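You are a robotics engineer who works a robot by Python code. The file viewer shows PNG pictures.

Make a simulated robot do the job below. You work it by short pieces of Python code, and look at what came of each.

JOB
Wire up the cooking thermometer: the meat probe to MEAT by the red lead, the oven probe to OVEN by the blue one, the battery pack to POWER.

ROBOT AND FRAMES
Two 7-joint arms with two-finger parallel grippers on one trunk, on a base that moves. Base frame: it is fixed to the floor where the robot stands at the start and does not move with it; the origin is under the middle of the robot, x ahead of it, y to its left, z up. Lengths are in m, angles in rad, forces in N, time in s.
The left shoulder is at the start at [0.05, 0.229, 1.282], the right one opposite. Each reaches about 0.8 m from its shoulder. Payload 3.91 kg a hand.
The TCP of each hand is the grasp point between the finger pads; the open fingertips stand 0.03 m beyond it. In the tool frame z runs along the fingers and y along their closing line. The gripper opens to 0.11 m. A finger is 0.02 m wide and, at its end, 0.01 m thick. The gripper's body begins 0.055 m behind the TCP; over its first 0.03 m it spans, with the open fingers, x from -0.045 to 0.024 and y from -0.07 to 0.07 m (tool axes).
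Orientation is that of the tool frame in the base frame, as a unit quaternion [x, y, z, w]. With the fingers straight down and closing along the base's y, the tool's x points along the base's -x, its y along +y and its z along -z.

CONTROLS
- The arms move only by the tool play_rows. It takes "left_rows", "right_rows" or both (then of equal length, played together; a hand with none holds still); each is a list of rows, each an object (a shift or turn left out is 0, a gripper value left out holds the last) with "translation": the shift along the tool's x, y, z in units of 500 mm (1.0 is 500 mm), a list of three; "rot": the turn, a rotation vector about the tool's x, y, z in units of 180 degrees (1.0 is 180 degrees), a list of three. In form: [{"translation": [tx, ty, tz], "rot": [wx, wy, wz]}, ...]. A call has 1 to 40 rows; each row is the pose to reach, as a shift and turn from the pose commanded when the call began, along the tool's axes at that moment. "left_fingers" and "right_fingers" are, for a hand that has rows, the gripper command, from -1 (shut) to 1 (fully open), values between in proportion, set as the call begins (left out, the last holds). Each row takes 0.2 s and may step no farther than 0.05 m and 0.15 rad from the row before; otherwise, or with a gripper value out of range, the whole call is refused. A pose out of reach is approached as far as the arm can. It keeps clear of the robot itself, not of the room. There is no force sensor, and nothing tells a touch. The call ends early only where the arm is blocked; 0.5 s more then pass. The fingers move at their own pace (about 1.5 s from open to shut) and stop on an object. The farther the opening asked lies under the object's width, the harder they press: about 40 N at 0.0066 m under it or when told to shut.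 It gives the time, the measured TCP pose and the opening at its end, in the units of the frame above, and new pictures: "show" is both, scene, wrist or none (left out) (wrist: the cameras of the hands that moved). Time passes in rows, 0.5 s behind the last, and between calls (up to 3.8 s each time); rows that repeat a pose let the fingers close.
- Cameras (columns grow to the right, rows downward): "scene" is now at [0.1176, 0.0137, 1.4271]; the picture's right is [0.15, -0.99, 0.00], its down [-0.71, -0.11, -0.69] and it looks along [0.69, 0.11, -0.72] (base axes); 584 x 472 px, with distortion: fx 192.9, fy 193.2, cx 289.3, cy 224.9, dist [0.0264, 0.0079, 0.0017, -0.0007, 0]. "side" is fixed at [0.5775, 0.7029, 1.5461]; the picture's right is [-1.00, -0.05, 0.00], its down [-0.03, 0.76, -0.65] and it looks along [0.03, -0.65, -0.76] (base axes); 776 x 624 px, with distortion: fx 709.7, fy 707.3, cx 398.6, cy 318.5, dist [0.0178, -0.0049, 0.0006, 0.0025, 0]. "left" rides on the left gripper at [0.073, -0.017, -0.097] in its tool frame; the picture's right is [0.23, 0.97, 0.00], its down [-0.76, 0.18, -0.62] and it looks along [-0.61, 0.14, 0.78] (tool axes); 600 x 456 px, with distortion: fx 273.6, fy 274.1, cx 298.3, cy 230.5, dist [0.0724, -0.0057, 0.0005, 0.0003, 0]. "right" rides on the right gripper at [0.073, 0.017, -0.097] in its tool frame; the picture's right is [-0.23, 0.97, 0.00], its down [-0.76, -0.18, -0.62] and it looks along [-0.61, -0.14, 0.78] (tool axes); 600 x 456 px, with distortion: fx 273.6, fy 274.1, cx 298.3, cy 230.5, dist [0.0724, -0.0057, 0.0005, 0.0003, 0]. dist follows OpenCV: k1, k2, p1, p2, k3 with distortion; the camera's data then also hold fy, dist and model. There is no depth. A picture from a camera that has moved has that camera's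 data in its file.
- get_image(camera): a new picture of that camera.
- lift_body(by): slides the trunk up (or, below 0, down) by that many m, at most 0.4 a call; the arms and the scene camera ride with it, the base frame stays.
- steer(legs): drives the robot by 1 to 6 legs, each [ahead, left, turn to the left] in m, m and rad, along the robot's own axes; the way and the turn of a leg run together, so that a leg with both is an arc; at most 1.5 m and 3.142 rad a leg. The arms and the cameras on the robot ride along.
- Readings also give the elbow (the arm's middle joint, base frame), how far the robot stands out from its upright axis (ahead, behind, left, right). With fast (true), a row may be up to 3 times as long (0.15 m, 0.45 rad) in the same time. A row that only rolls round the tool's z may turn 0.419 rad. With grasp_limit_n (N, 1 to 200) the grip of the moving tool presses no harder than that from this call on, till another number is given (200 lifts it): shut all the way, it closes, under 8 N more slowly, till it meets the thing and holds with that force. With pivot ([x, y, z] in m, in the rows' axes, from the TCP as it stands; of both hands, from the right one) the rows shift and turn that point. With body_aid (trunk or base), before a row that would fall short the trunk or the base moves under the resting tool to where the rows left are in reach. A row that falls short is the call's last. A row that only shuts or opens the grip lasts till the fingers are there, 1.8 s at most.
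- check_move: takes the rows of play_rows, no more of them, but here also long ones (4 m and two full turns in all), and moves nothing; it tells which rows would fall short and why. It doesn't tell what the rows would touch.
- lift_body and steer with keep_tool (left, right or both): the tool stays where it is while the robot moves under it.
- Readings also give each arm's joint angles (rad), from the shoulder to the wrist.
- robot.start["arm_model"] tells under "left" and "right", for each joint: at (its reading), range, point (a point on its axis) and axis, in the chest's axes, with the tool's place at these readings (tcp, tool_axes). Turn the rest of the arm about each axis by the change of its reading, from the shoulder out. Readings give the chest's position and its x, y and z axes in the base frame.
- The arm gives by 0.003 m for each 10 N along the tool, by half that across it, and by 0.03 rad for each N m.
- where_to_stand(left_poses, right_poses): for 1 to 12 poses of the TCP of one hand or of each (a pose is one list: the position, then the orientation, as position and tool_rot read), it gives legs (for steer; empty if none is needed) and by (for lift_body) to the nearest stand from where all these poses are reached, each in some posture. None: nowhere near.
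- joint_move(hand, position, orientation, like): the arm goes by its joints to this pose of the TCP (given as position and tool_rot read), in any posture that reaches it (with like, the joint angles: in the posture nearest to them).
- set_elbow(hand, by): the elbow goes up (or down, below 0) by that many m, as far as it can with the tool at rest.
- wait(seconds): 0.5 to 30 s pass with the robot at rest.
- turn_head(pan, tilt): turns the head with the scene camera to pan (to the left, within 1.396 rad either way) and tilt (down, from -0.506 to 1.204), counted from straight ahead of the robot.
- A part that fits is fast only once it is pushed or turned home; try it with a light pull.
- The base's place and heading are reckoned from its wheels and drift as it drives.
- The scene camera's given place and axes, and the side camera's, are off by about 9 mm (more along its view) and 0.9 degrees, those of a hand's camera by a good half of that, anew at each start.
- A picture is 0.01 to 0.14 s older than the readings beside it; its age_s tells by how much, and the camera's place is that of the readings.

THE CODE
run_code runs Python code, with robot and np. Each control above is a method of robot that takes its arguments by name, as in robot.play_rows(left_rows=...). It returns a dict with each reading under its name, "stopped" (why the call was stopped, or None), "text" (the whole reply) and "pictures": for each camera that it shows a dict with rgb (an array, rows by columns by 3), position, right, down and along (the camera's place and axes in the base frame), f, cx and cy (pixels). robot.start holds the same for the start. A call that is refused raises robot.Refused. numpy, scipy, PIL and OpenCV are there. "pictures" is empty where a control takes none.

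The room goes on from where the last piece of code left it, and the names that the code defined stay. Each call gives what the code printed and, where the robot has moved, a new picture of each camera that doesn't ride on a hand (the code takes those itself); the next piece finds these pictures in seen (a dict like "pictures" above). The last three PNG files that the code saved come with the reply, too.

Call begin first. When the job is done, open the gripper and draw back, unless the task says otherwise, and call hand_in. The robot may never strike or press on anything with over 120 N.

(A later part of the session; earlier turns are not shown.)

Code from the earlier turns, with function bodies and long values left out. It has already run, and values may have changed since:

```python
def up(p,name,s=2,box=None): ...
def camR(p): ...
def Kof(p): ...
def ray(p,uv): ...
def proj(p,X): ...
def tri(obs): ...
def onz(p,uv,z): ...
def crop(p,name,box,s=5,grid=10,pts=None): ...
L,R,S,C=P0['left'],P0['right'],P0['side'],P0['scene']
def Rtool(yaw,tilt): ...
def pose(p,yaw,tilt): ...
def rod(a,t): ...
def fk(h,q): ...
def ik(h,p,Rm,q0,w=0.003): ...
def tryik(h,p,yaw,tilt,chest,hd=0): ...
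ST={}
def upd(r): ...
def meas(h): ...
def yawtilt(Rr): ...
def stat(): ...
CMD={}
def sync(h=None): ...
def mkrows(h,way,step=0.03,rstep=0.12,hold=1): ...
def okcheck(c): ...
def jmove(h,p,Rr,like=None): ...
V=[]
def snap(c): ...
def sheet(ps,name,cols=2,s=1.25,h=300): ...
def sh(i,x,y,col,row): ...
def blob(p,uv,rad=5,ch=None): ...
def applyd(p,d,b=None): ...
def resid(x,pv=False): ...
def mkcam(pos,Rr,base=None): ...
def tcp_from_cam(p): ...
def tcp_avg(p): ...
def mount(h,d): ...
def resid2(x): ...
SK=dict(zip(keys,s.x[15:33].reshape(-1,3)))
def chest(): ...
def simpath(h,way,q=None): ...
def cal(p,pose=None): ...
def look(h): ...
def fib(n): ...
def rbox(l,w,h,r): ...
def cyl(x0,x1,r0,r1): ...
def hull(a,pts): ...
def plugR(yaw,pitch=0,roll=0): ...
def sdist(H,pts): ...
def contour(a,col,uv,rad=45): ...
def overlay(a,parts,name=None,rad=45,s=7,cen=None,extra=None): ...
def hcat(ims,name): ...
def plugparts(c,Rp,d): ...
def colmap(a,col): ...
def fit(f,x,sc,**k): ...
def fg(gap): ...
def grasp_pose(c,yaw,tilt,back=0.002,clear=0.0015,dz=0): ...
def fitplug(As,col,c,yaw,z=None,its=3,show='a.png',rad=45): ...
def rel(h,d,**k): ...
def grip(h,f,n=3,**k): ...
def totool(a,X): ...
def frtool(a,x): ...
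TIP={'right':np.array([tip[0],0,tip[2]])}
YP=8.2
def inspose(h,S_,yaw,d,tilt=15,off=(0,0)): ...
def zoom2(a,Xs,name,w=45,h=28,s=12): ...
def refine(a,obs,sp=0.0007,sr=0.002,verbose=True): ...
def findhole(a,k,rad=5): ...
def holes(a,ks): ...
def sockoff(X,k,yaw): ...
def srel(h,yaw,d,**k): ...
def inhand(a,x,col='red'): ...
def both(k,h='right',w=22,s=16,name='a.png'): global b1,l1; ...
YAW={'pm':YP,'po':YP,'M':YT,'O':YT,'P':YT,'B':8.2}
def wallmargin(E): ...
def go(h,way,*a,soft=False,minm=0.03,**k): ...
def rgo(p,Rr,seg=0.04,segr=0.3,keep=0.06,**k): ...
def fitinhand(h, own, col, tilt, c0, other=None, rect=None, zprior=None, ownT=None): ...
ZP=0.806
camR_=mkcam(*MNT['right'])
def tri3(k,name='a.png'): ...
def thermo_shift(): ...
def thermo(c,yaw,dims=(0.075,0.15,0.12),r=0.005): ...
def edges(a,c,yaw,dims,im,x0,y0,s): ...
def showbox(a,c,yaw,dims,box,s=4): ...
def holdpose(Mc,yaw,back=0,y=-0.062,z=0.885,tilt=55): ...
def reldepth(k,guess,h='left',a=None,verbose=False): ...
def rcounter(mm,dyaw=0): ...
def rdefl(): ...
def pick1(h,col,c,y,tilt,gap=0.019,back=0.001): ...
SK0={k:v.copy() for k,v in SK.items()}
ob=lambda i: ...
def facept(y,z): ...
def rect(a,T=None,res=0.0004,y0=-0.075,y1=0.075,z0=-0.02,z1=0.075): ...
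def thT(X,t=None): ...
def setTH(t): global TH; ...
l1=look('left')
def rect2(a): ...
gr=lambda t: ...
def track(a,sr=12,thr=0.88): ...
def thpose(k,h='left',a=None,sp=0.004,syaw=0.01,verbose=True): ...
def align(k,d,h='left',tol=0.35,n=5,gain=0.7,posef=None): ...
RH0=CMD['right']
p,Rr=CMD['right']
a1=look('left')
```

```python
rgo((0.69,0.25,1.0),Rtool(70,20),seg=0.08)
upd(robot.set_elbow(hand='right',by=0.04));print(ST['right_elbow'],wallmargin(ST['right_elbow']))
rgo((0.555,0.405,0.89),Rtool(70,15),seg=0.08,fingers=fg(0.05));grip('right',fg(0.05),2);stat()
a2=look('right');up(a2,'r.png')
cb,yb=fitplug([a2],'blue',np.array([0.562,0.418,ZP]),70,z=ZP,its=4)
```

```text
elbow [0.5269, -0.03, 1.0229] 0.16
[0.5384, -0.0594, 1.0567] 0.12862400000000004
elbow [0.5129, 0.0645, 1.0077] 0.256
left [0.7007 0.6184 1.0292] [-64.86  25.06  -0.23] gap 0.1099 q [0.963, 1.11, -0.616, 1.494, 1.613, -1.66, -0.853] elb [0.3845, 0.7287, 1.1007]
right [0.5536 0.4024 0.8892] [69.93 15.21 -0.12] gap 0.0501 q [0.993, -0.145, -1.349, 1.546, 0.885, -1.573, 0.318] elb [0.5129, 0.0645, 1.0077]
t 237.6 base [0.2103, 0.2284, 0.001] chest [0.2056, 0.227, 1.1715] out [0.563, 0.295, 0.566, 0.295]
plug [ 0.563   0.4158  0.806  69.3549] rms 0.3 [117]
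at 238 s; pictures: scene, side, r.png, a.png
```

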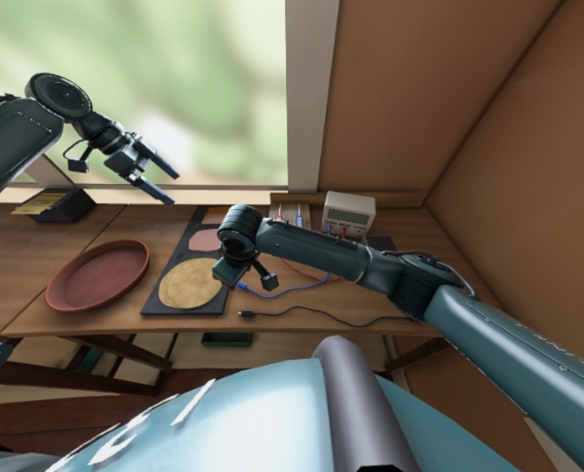

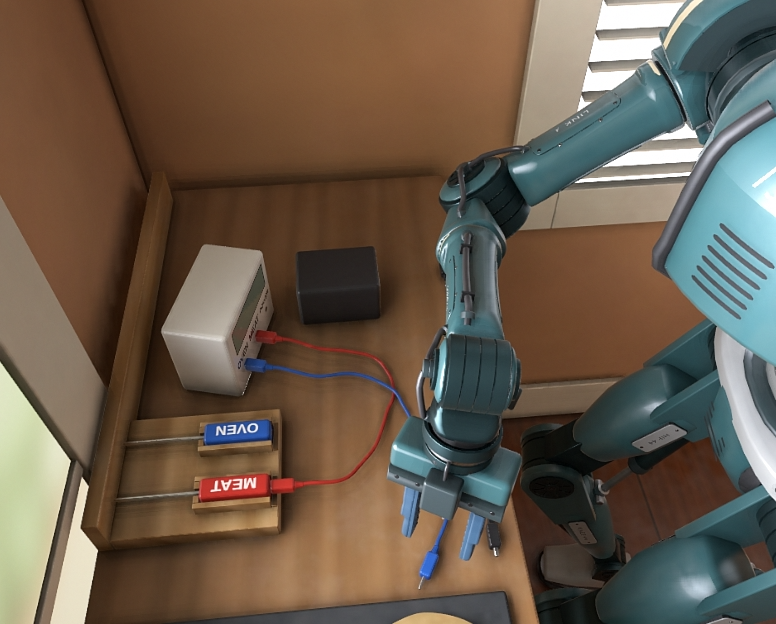

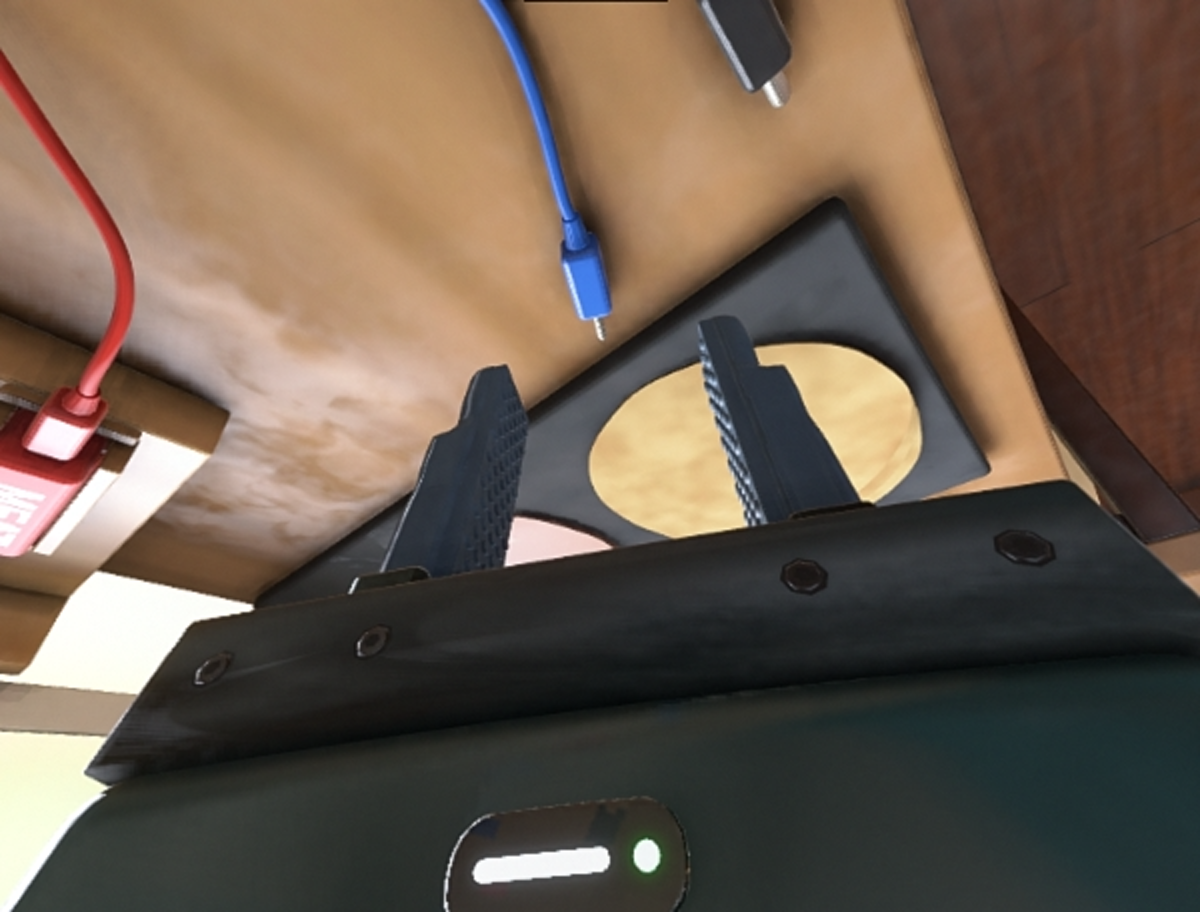

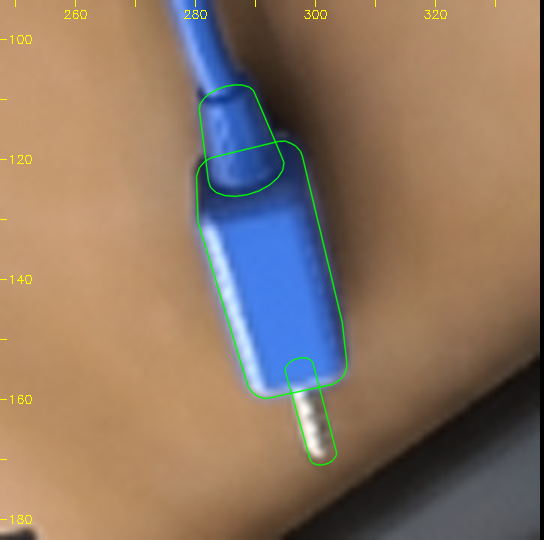

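```python
a5,c=pick1('right','blue',cb,yb,15,back=0.0025)
```

```text
e [-2.7827 -1.4671  0.1164]
plug [ 0.5633  0.4164  0.806  69.133 ] rms 0.34 [128]
e [-0.6118  0.2845 -0.5994] z 0.8319254039608523 want 0.8325830023265527
plug [ 0.5633  0.4177  0.806  69.7699] rms 0.54 [85]
in tool [-0.0019  0.0018  0.0274]
at 240 s; pictures: scene, side, b.png, a.png
```

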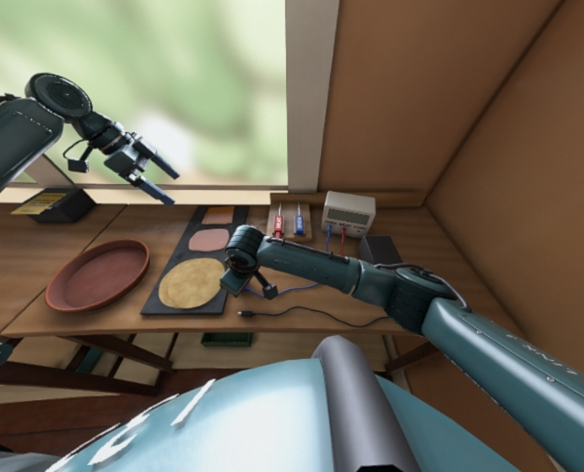

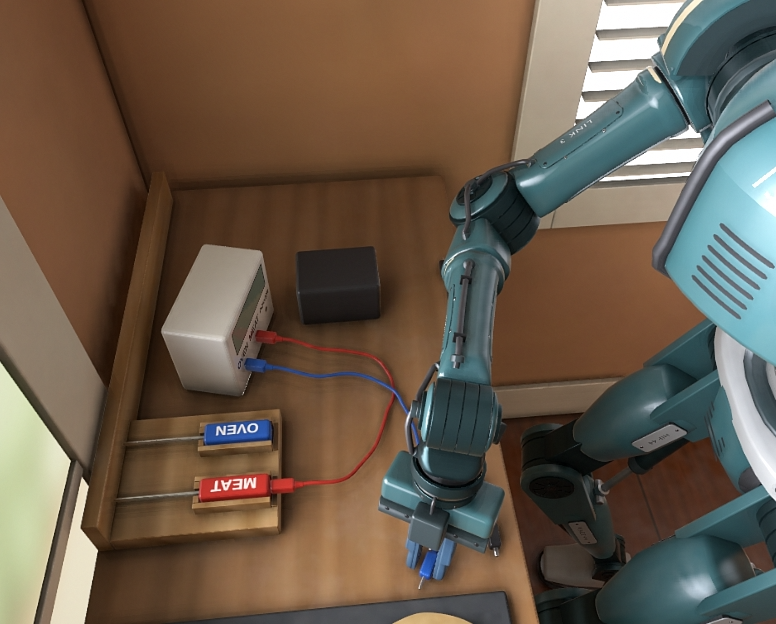

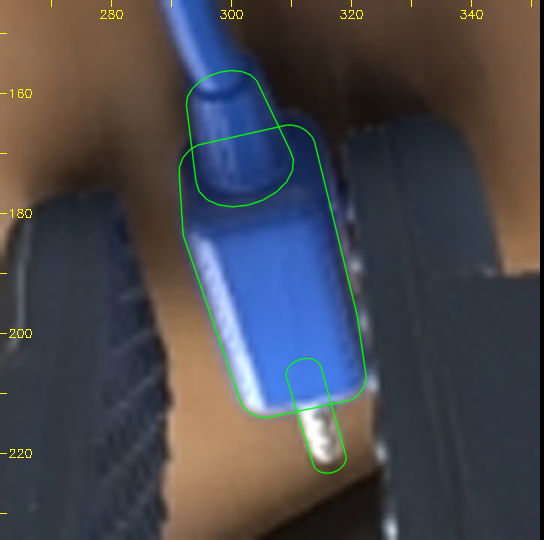

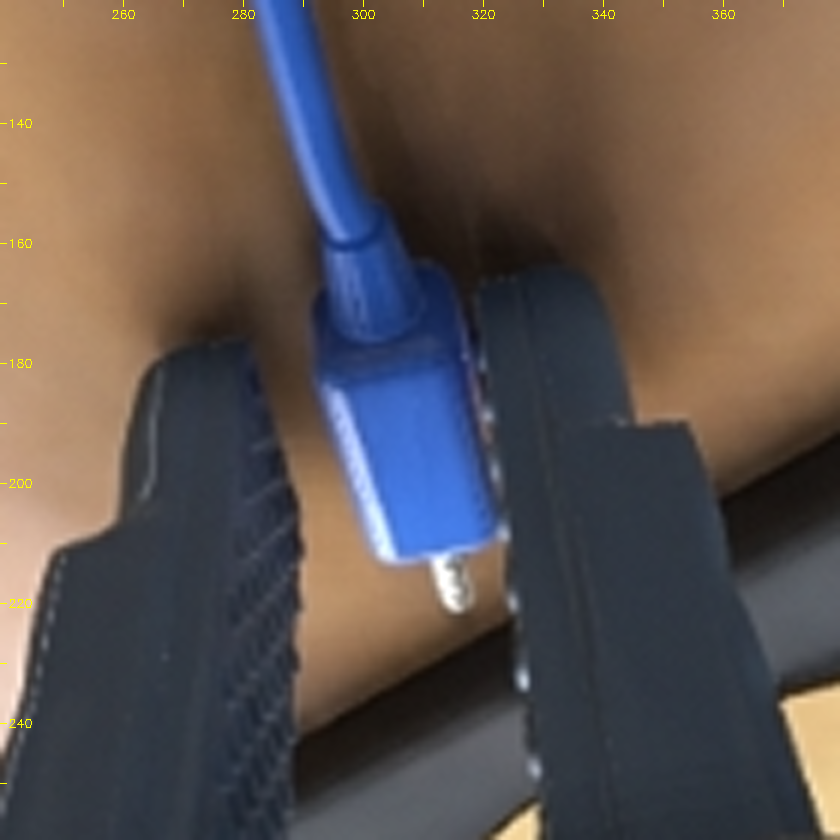

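```python
srel('right',yb,[-0.8,1.6,0.8],hold=2)
a6=look('right');c,_=fitplug([a6],'blue',c,yb,z=ZP,show=None);cc=totool(a6,c);print(cc)
print(grip('right',-1));g0=look('right')
rel('right',[0,-0.01,0.06],step=0.015,hold=2);g1=look('right');print(ST['right_finger_gap'])
hcat([crop(g0,None,(265,140,345,235),8),crop(g1,None,(265,140,345,235),8)],'a.png')
TIP['right']=cc+Rtool(0,15).inv().apply([0.0271,0,0]);TIP['right'][1]=0;print(TIP['right'],proj(camR_,TIP['right']))
way=[((0.62,0.32,0.90),Rtool(35,15)),inspose('right',SK['po'],YP,-0.05,15,(0,0.015)),inspose('right',SK['po'],YP,-0.02,15)]
go('right',way,step=0.015,rstep=0.1,hold=3);stat();b1=look('right');up(b1,'r.png')
```

```text
plug [ 0.5513  0.4303  0.806  72.6408] rms 0.77 [95]
[-0.0107  0.0155  0.0312]
0.012
0.012
[-0.0369  0.      0.0382] [315.8356 228.882 ]
left [0.7008 0.6184 1.0292] [-64.86  25.06  -0.23] gap 0.1099 q [0.965, 1.11, -0.616, 1.494, 1.613, -1.66, -0.852] elb [0.3835, 0.7279, 1.1006]
right [0.6833 0.2669 0.8624] [ 8.47 15.34  0.13] gap 0.0119 q [0.92, 0.082, -1.15, 1.489, 0.644, -1.662, 1.002] elb [0.5084, -0.0091, 0.989]
t 247.7 base [0.2103, 0.2284, 0.001] chest [0.2056, 0.227, 1.1713] out [0.563, 0.295, 0.566, 0.299]
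at 248 s; pictures: scene, side, a.png, r.png
```

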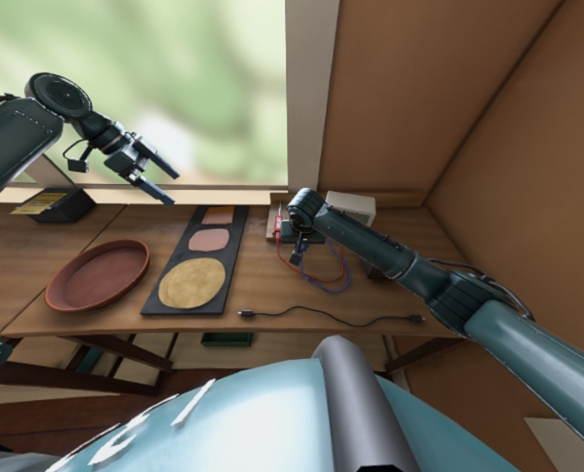

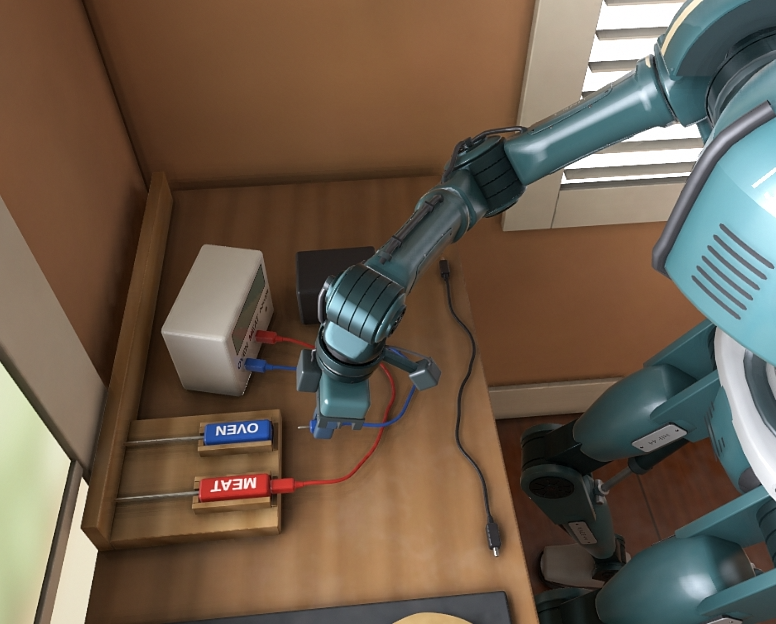

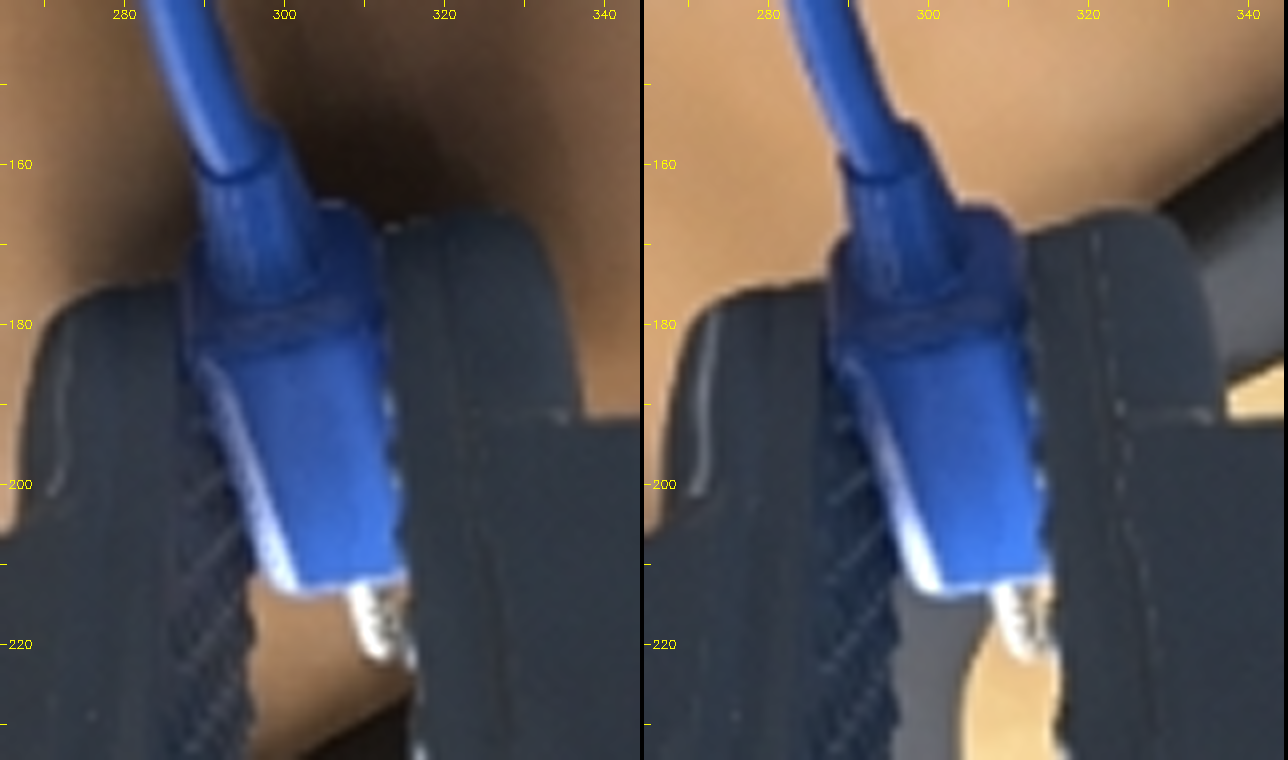

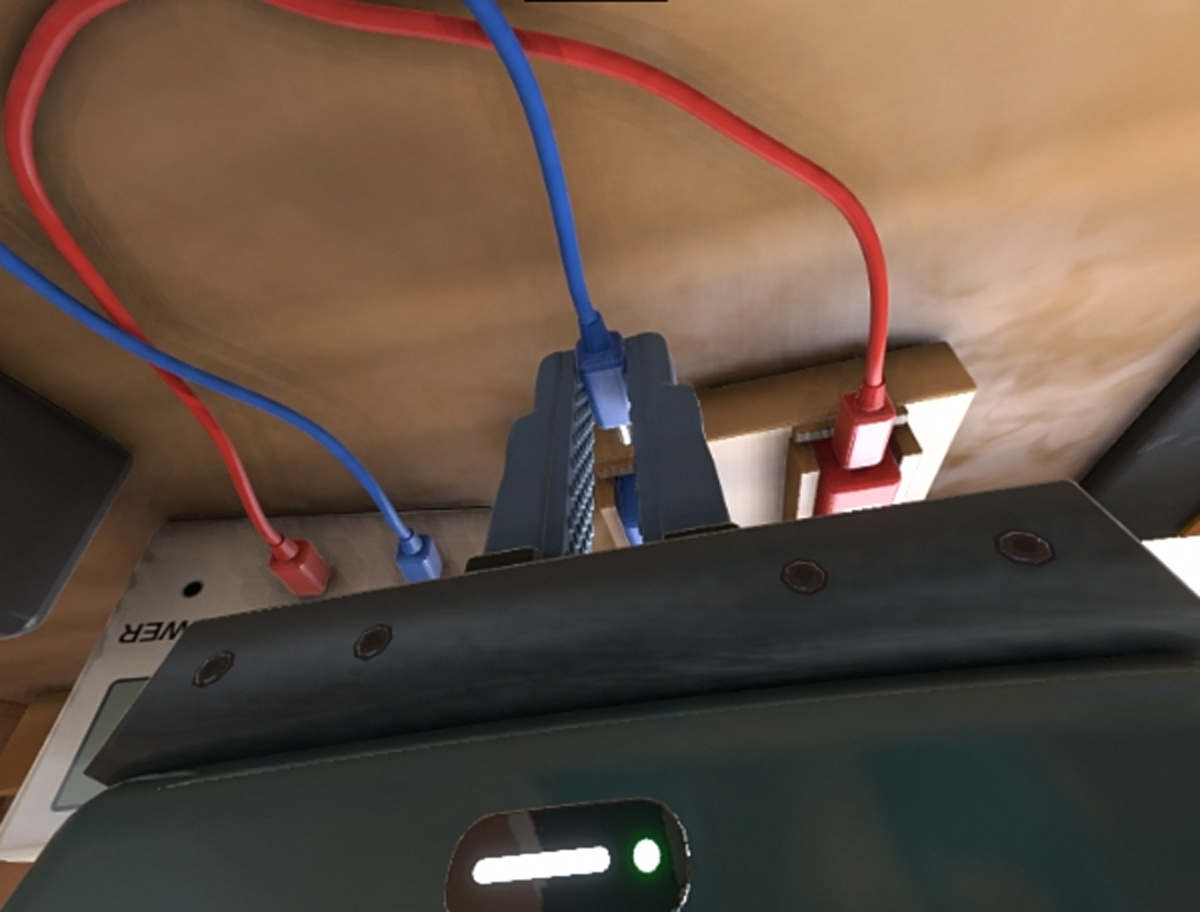

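```python
tip=totool(g0,onz(g0,(313.4,221.2),ZP));print(tip,g0['T'][0]);TIP['right']=np.array([tip[0],0,tip[2]])
go('left',[((0.67,0.48,0.95),Rtool(-65,30)),((0.665,0.40,0.895),Rtool(-65,32))],step=0.02,hold=3,fingers=1)
go('right',inspose('right',SK['po'],YP,-0.008,15),step=0.006,hold=2)
both('po');up(l1,'l.png')
```

```text
[-0.029  -0.0001  0.0362] [0.5594 0.4075 0.8334]
pred tip [-7.9958 -0.8744  0.4347] hole px [303.2006 220.3389] [316.9819 227.7787]
at 253 s; pictures: scene, side, a.png, l.png
```

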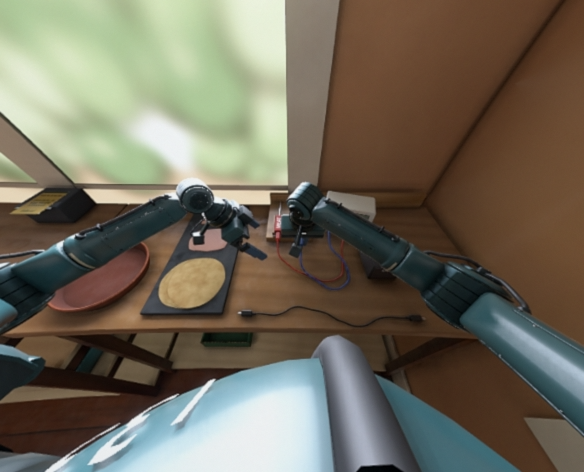

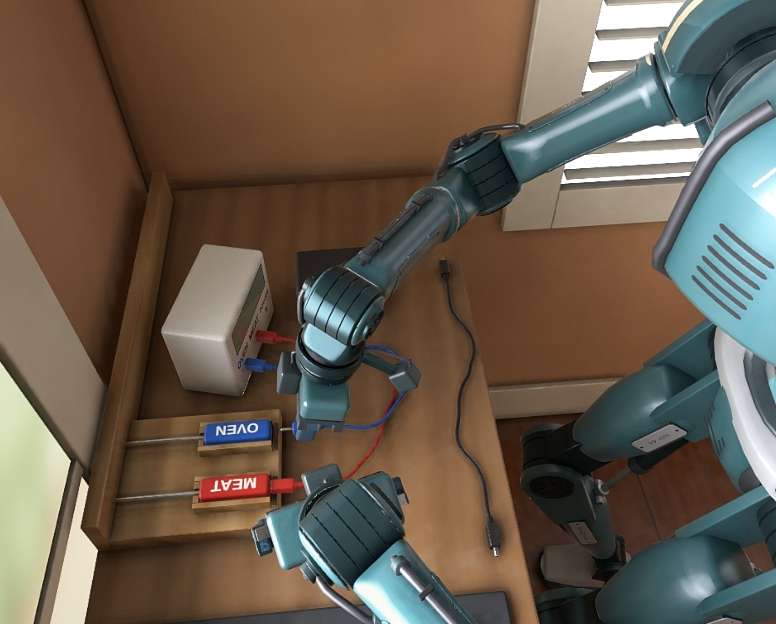

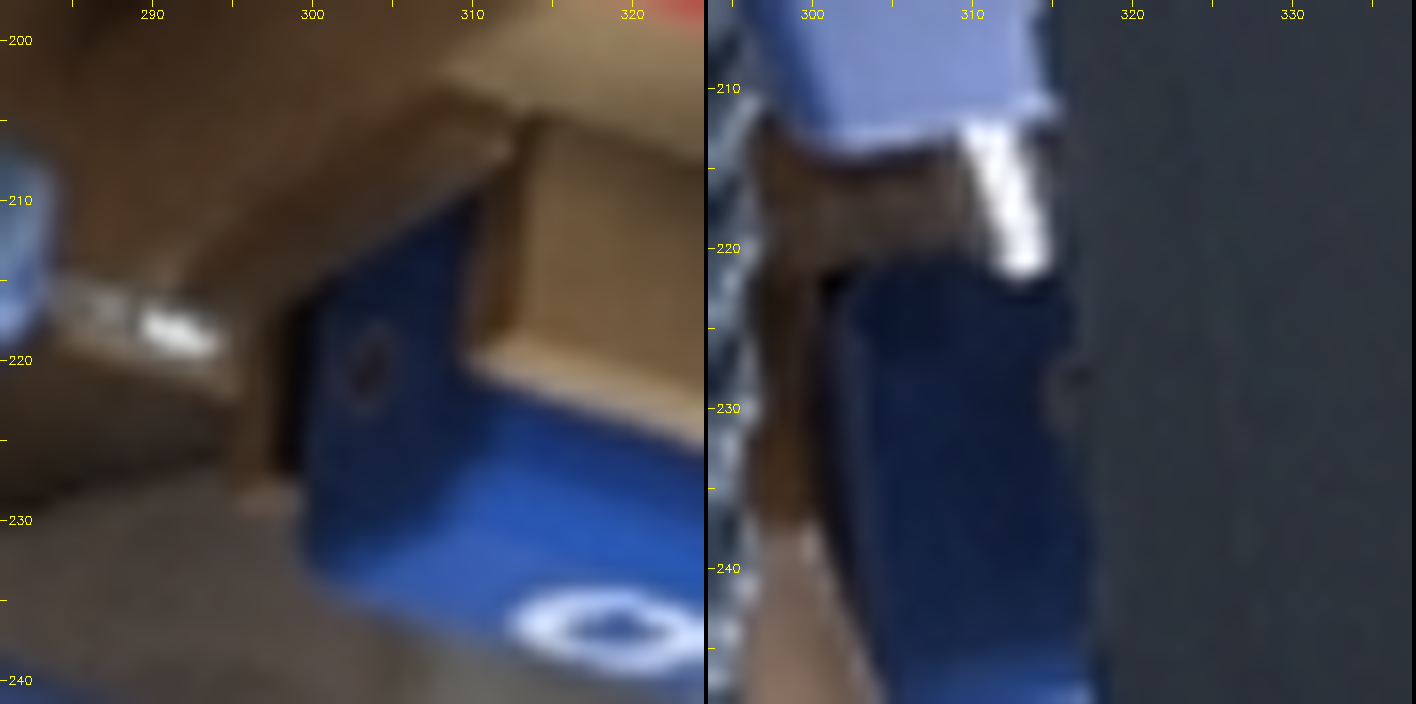

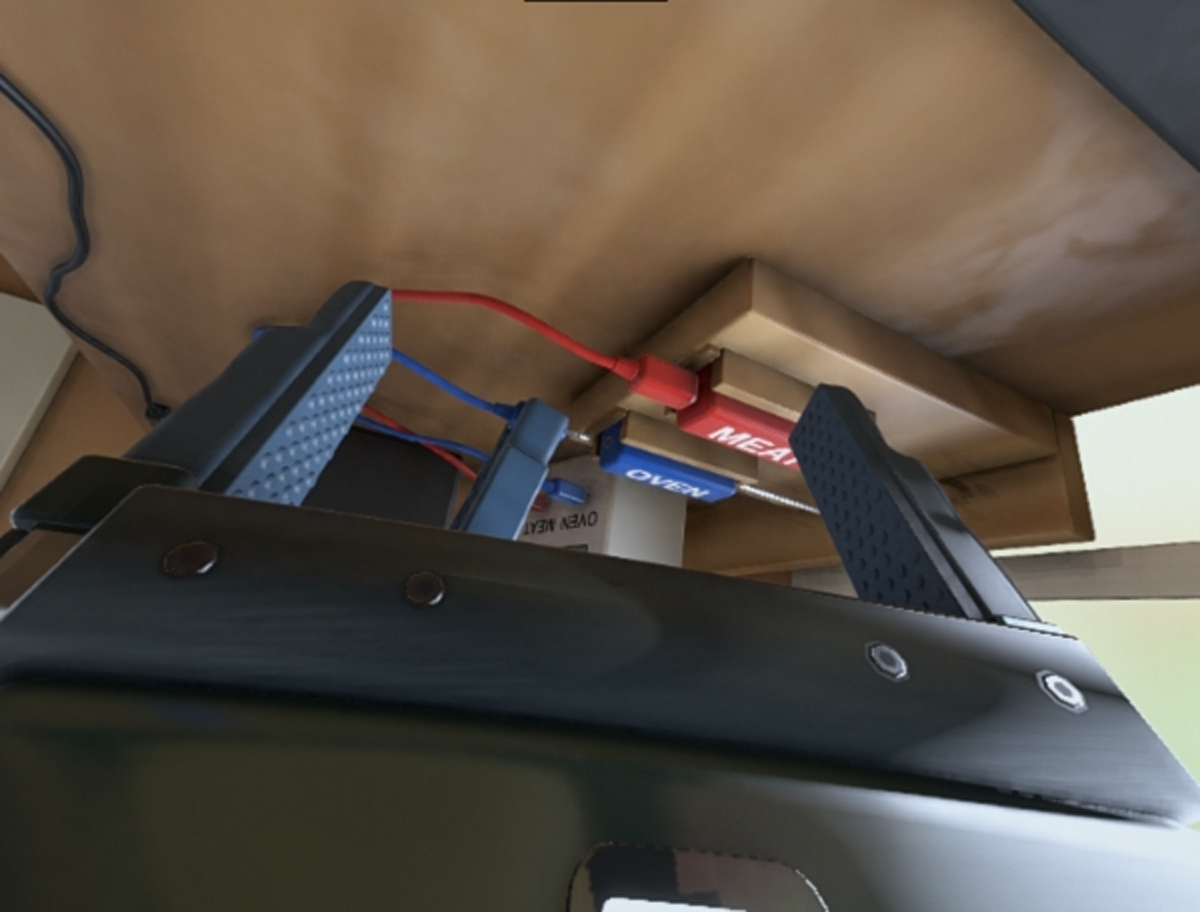

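```python
def reloff(k,hl,pl,hr,pr):
    a=refine(l1,[(SK[k],hl,.1)],verbose=False);b=refine(b1,[(SK[k],hr,.1)],verbose=False)
    X,e=tri([(a,pl),(b,pr)]);o=sockoff(X,k,YAW[k]);print('rel',np.round(o,2),e);return o
o=reloff('po',(303.4,220.7),(293.0,218.3),(318.2,229),(312.9,219.5))
srel('right',YP,[-4.5-o[0],-o[1],-o[2]]);both('po')
```

```text
rel [-11.15  -1.49   0.35] [array([0., 0.]), array([-0., -0.])]
pred tip [-1.294   1.6597  0.1507] hole px [303.2175 220.3786] [311.3011 222.7187]
at 254 s; pictures: scene, side, a.png
```

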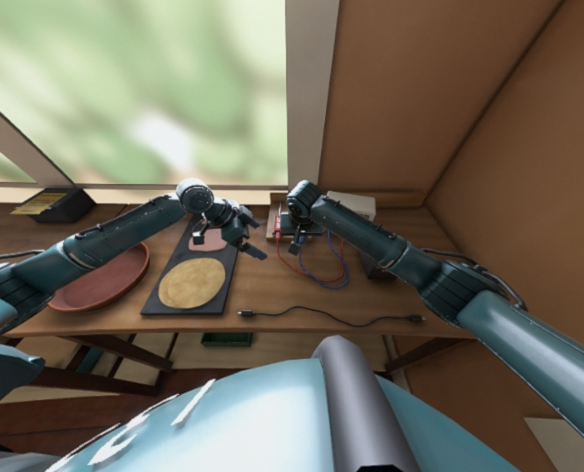

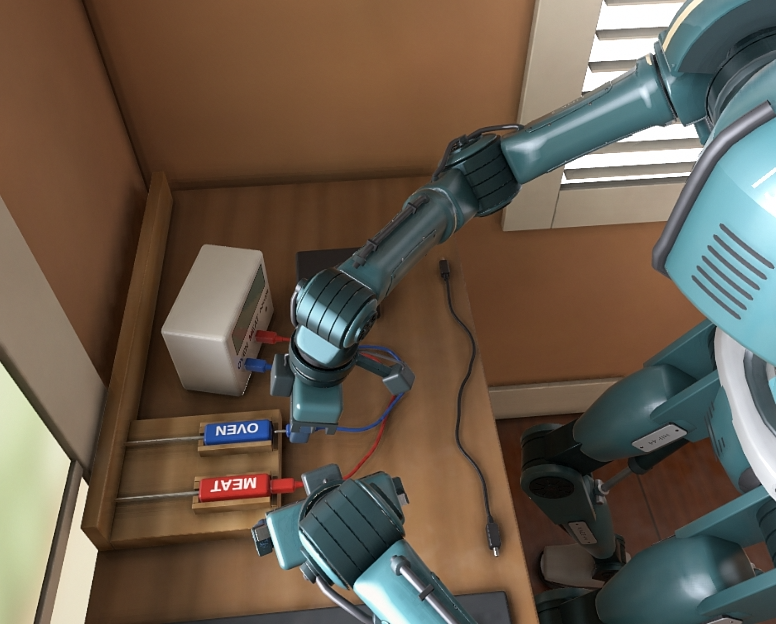

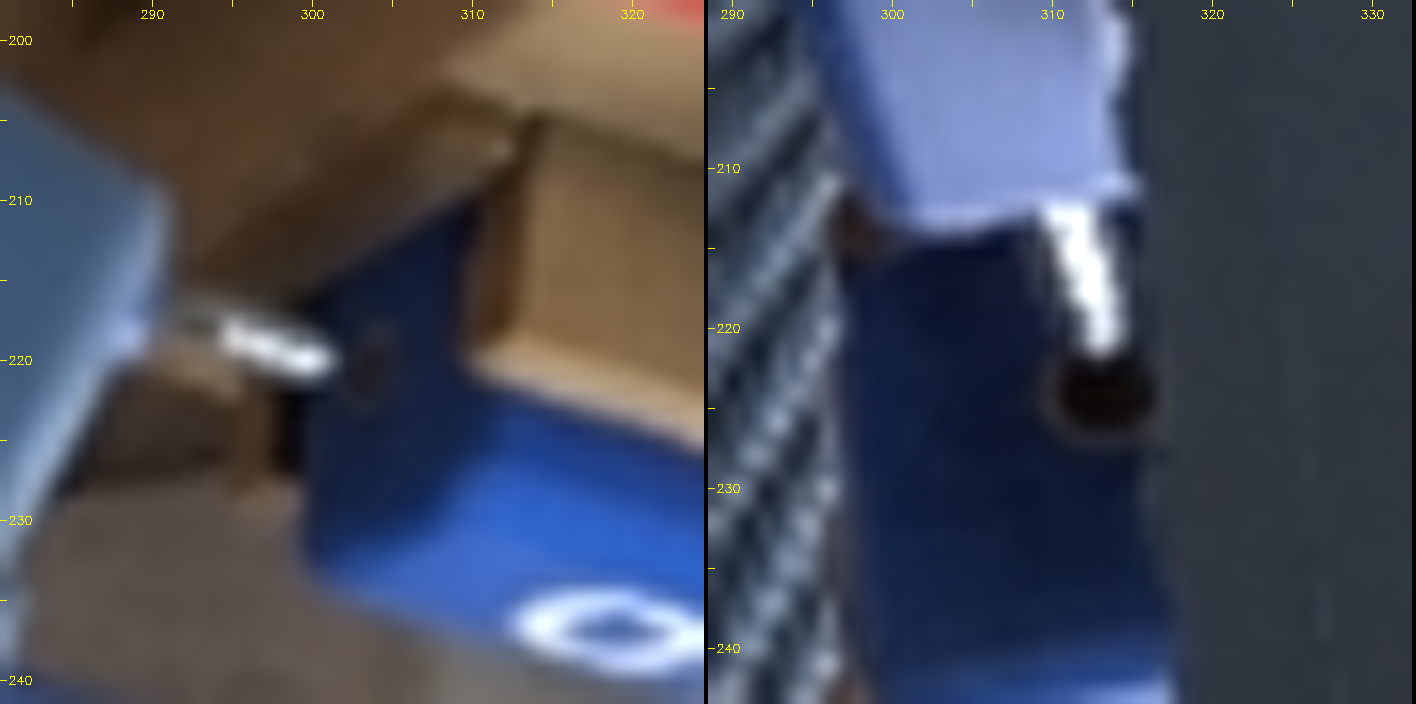

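```python
srel('right',YP,[7,-0.3,0],step=0.002);both('po');print((b1['T'][0]-CMD['right'][0])*1000,yawtilt(b1['T'][1]))
```

```text
pred tip [4.6794 1.0368 0.4989] hole px [303.1555 220.4071] [310.4332 216.2986]
[-1.0667 -0.4667  0.6459] [ 8.37 15.31  0.1 ]
at 255 s; pictures: scene, side, a.png
```

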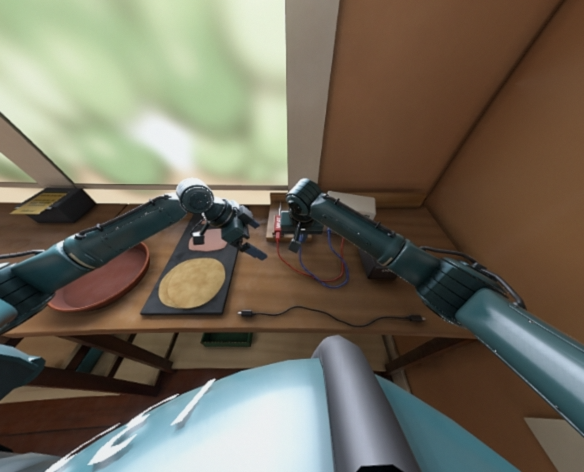

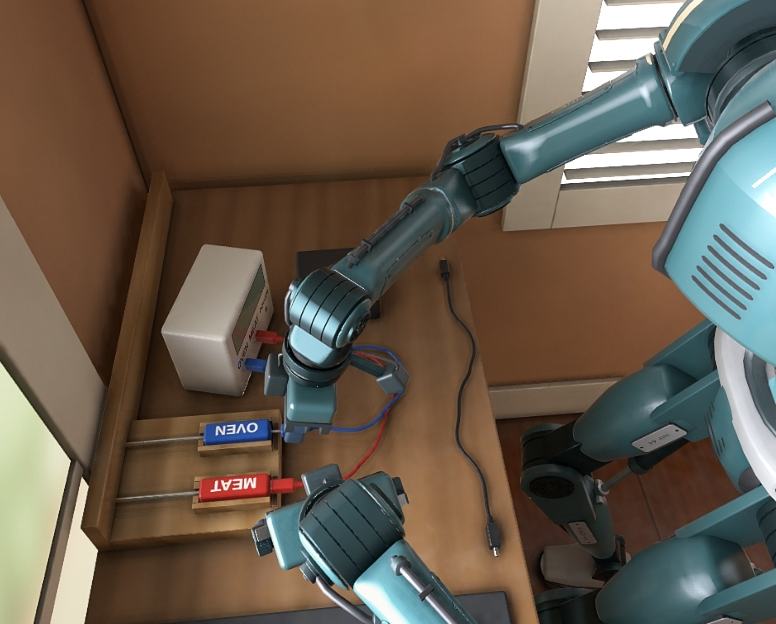

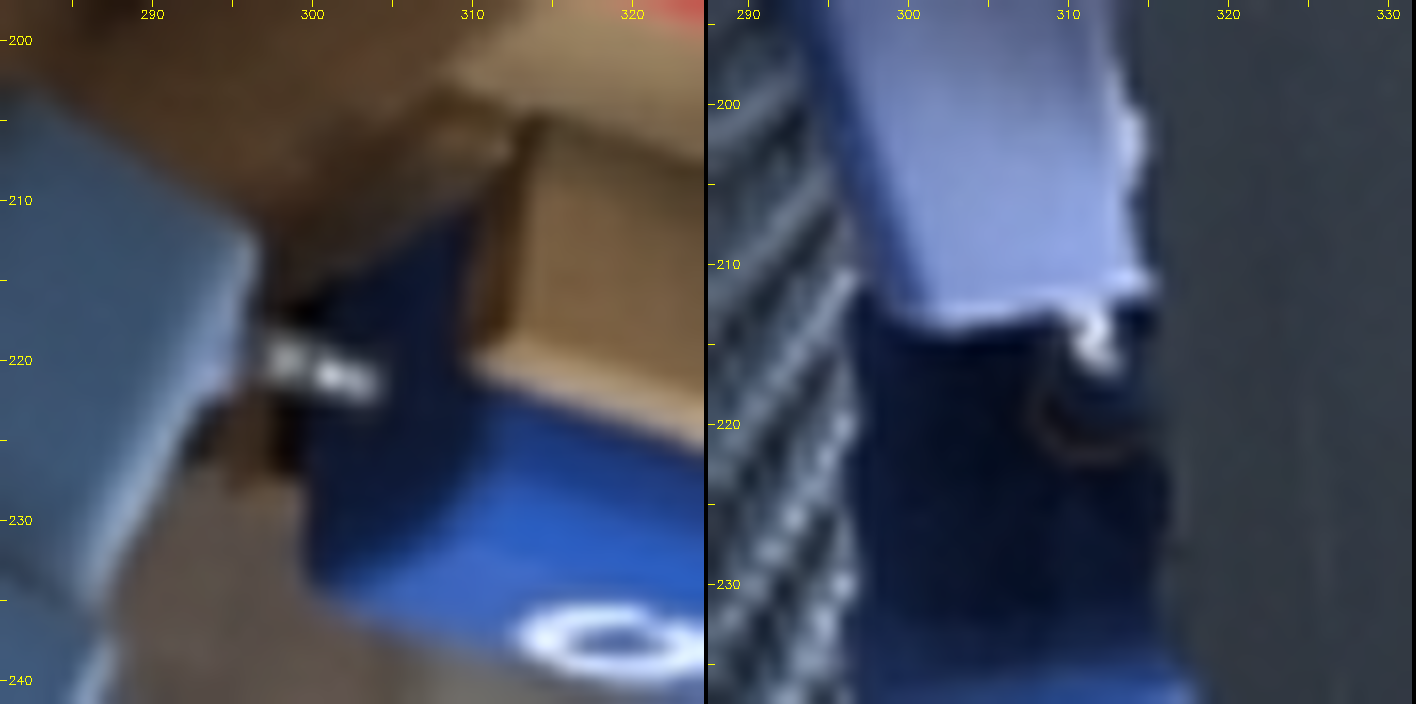

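```python
ims=[]
for d in(12,3,2.5):
    srel('right',YP,[d,0,0],step=0.002);both('po',name='b.png');print((b1['T'][0]-CMD['right'][0])*1000,yawtilt(b1['T'][1]))
    ims.append(crop(b1,None,(285,195,330,255),10,5))
hcat(ims,'a.png')
```

```text
pred tip [14.721   1.5223 -0.9959] hole px [303.2889 219.9607] [306.6248 207.5666]
[-2.7025 -0.2735 -0.3516] [ 8.48 14.55  0.08]
pred tip [16.8299  1.5689  0.0275] hole px [303.5213 219.8738] [305.6056 203.8784]
[-3.5493 -0.194   0.7583] [ 8.33 14.42 -0.03]
pred tip [17.0509  1.5126 -0.2792] hole px [304.6812 221.7117] [305.6119 203.9113]
[-5.7059 -0.4237  0.5998] [ 8.25 14.19 -0.2 ]
at 258 s; pictures: scene, side, b.png, a.png
```

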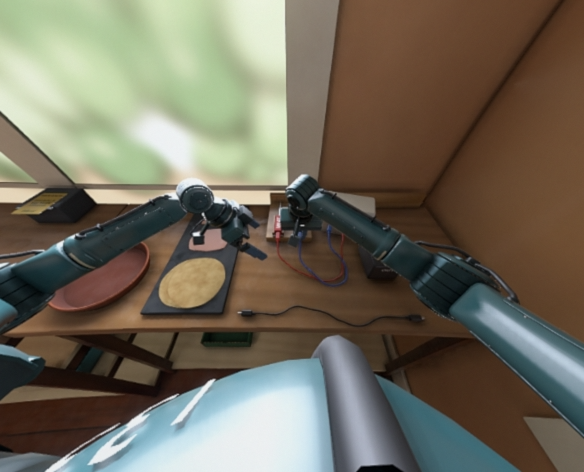

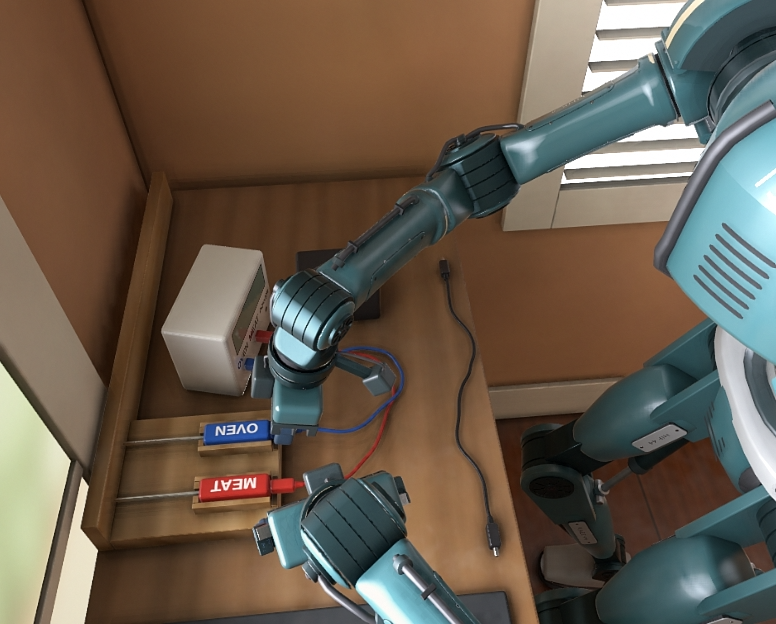

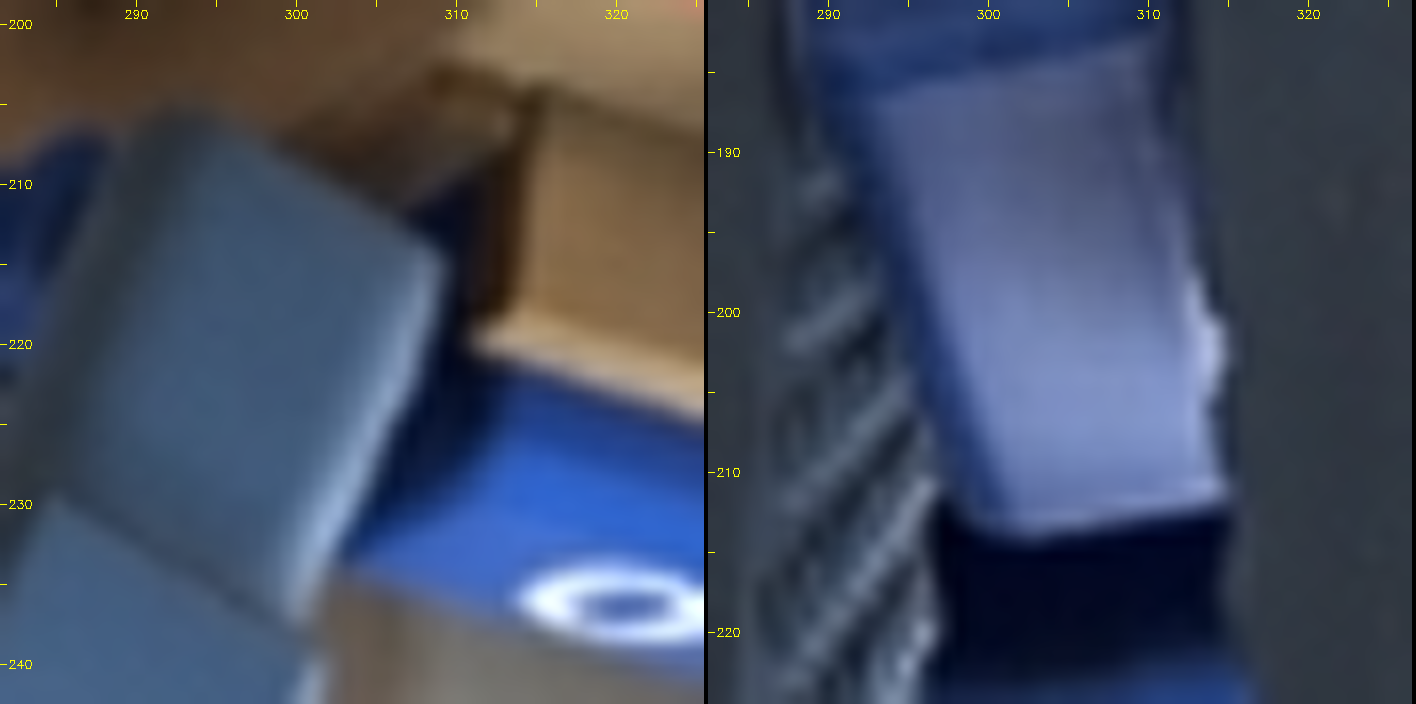

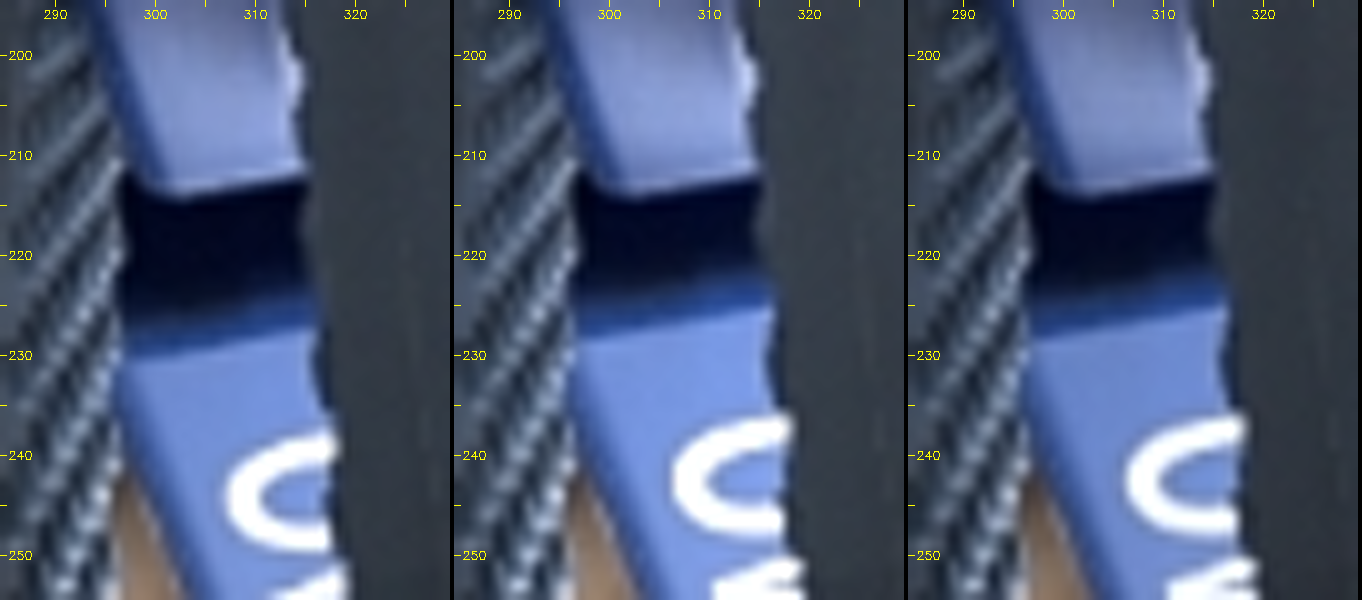

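```python
ims=[ims[-1]]
srel('right',YP,[-7.5,0,0],step=0.002);b1=look('right');ims.append(crop(b1,None,(285,195,330,255),10,5));print((b1['T'][0]-CMD['right'][0])*1000,yawtilt(b1['T'][1]))
srel('right',YP,[1.8,0,-0.3],step=0.002,hold=1)
grip('right',fg(0.022),3)
p,Rr=CMD['right'];go('right',(p+plugR(YP).apply([-0.012,0,0.05]),Rr),step=0.01,hold=2)
l2=look('left');ims.append(crop(l2,None,(260,165,365,240),8,5));hcat(ims,'a.png')
```

```text
[ 0.1684 -0.7619 -0.357 ] [ 8.39 15.11  0.15]
at 263 s; pictures: scene, side, a.png
```

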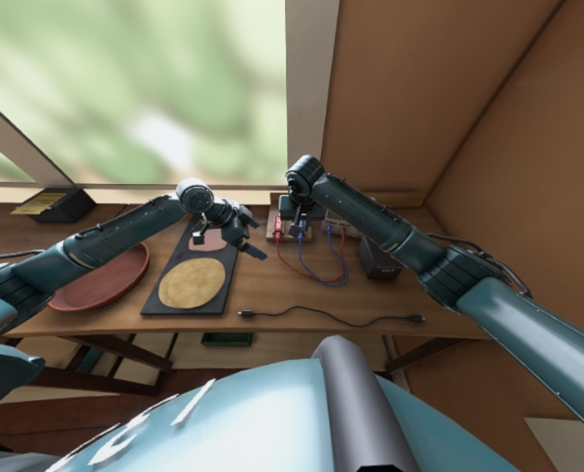

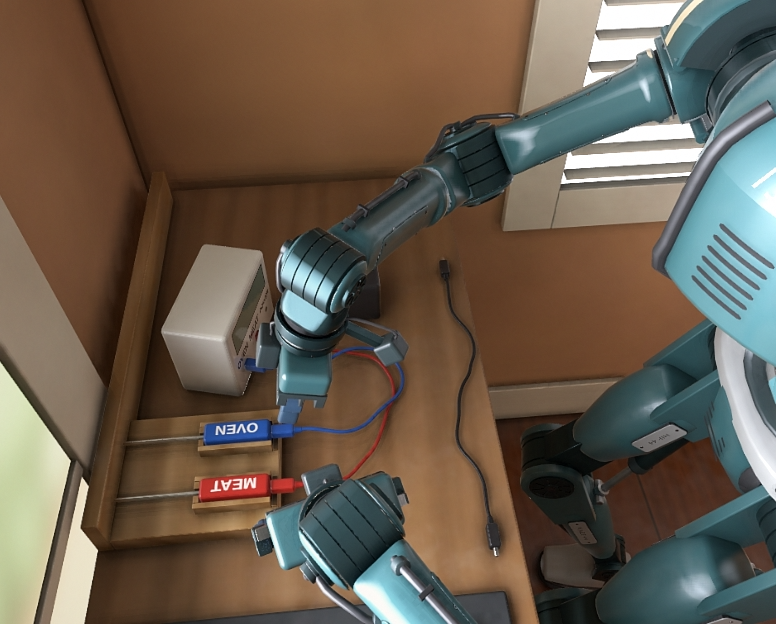

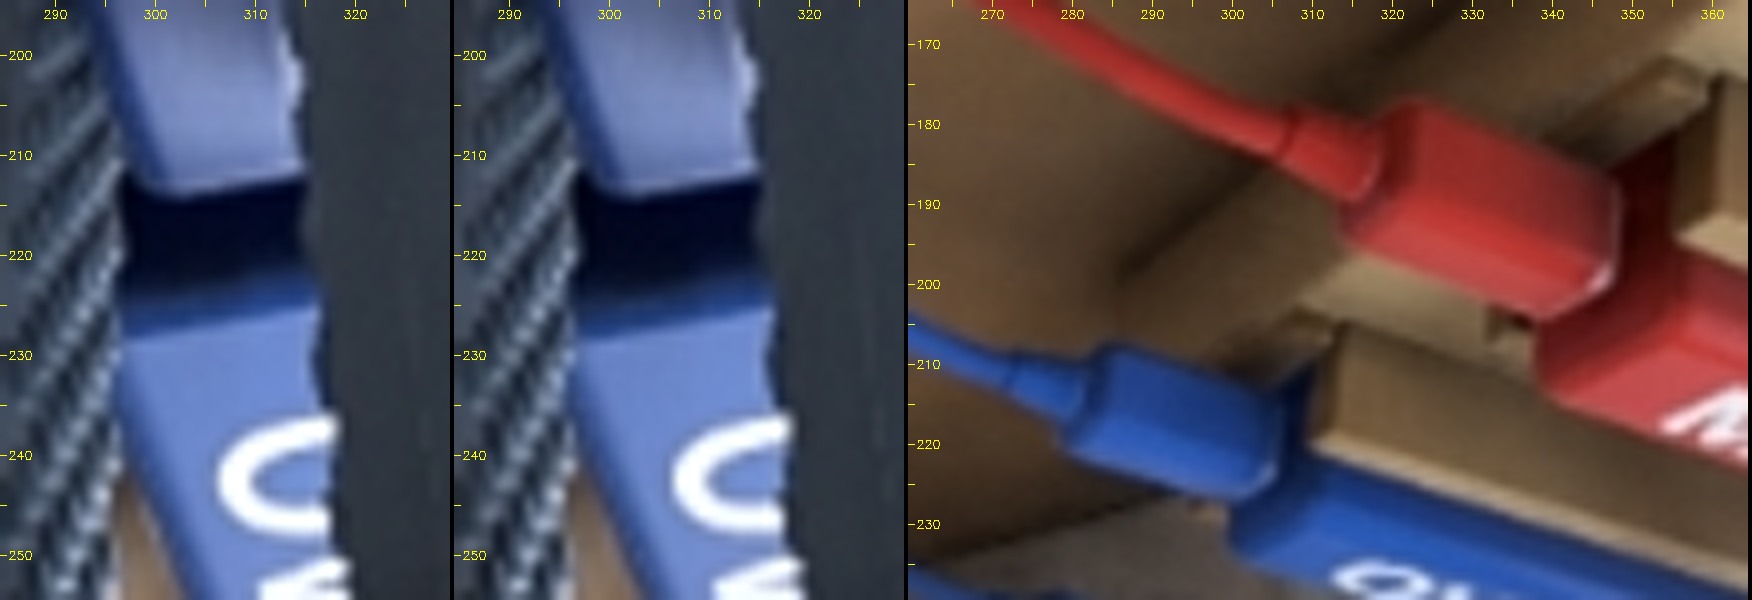

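```python
go('left',[((0.66,0.45,0.98),Rtool(-65,28)),((0.68,0.58,1.03),Rtool(-65,25))])
V8=cal(V[8]);V9=cal(V[9]);V2=cal(V[2])
V8=refine(V8,ob(8));V9=refine(V9,ob(9));V2=refine(V2,ob(2))
bd=(0.105,0.08,0.07);yB=8.5;cB=SK0['B']+plugR(yB).apply([bd[0]/2,0,0])
hcat([showbox(V8,cB,yB,bd,(180,70,340,250),4),showbox(V2,cB,yB,bd,(40,0,270,220),4)],'a.png')
hcat([showbox(V9,cB,yB,bd,(220,20,360,210),4),showbox(cal(V[17]),cB,yB,bd,(210,160,350,290),5)],'b.png')
```

```text
refine right [ 0.14  0.    0.28 -0.45 -0.47  0.43] res [-0.04  0.03  0.06 -0.   -0.02 -0.02]
refine right [-0.2  -0.15 -0.14  0.    0.01 -0.37] res [-0.01 -0.04  0.   -0.01  0.02  0.06 -0.01 -0.02]
refine right [-0.18  0.2  -0.02  0.19  0.21 -1.38] res [-0.02 -0.01  0.02  0.03 -0.03 -0.01  0.05 -0.04 -0.02  0.03]
at 265 s; pictures: scene, side, a.png, b.png
```

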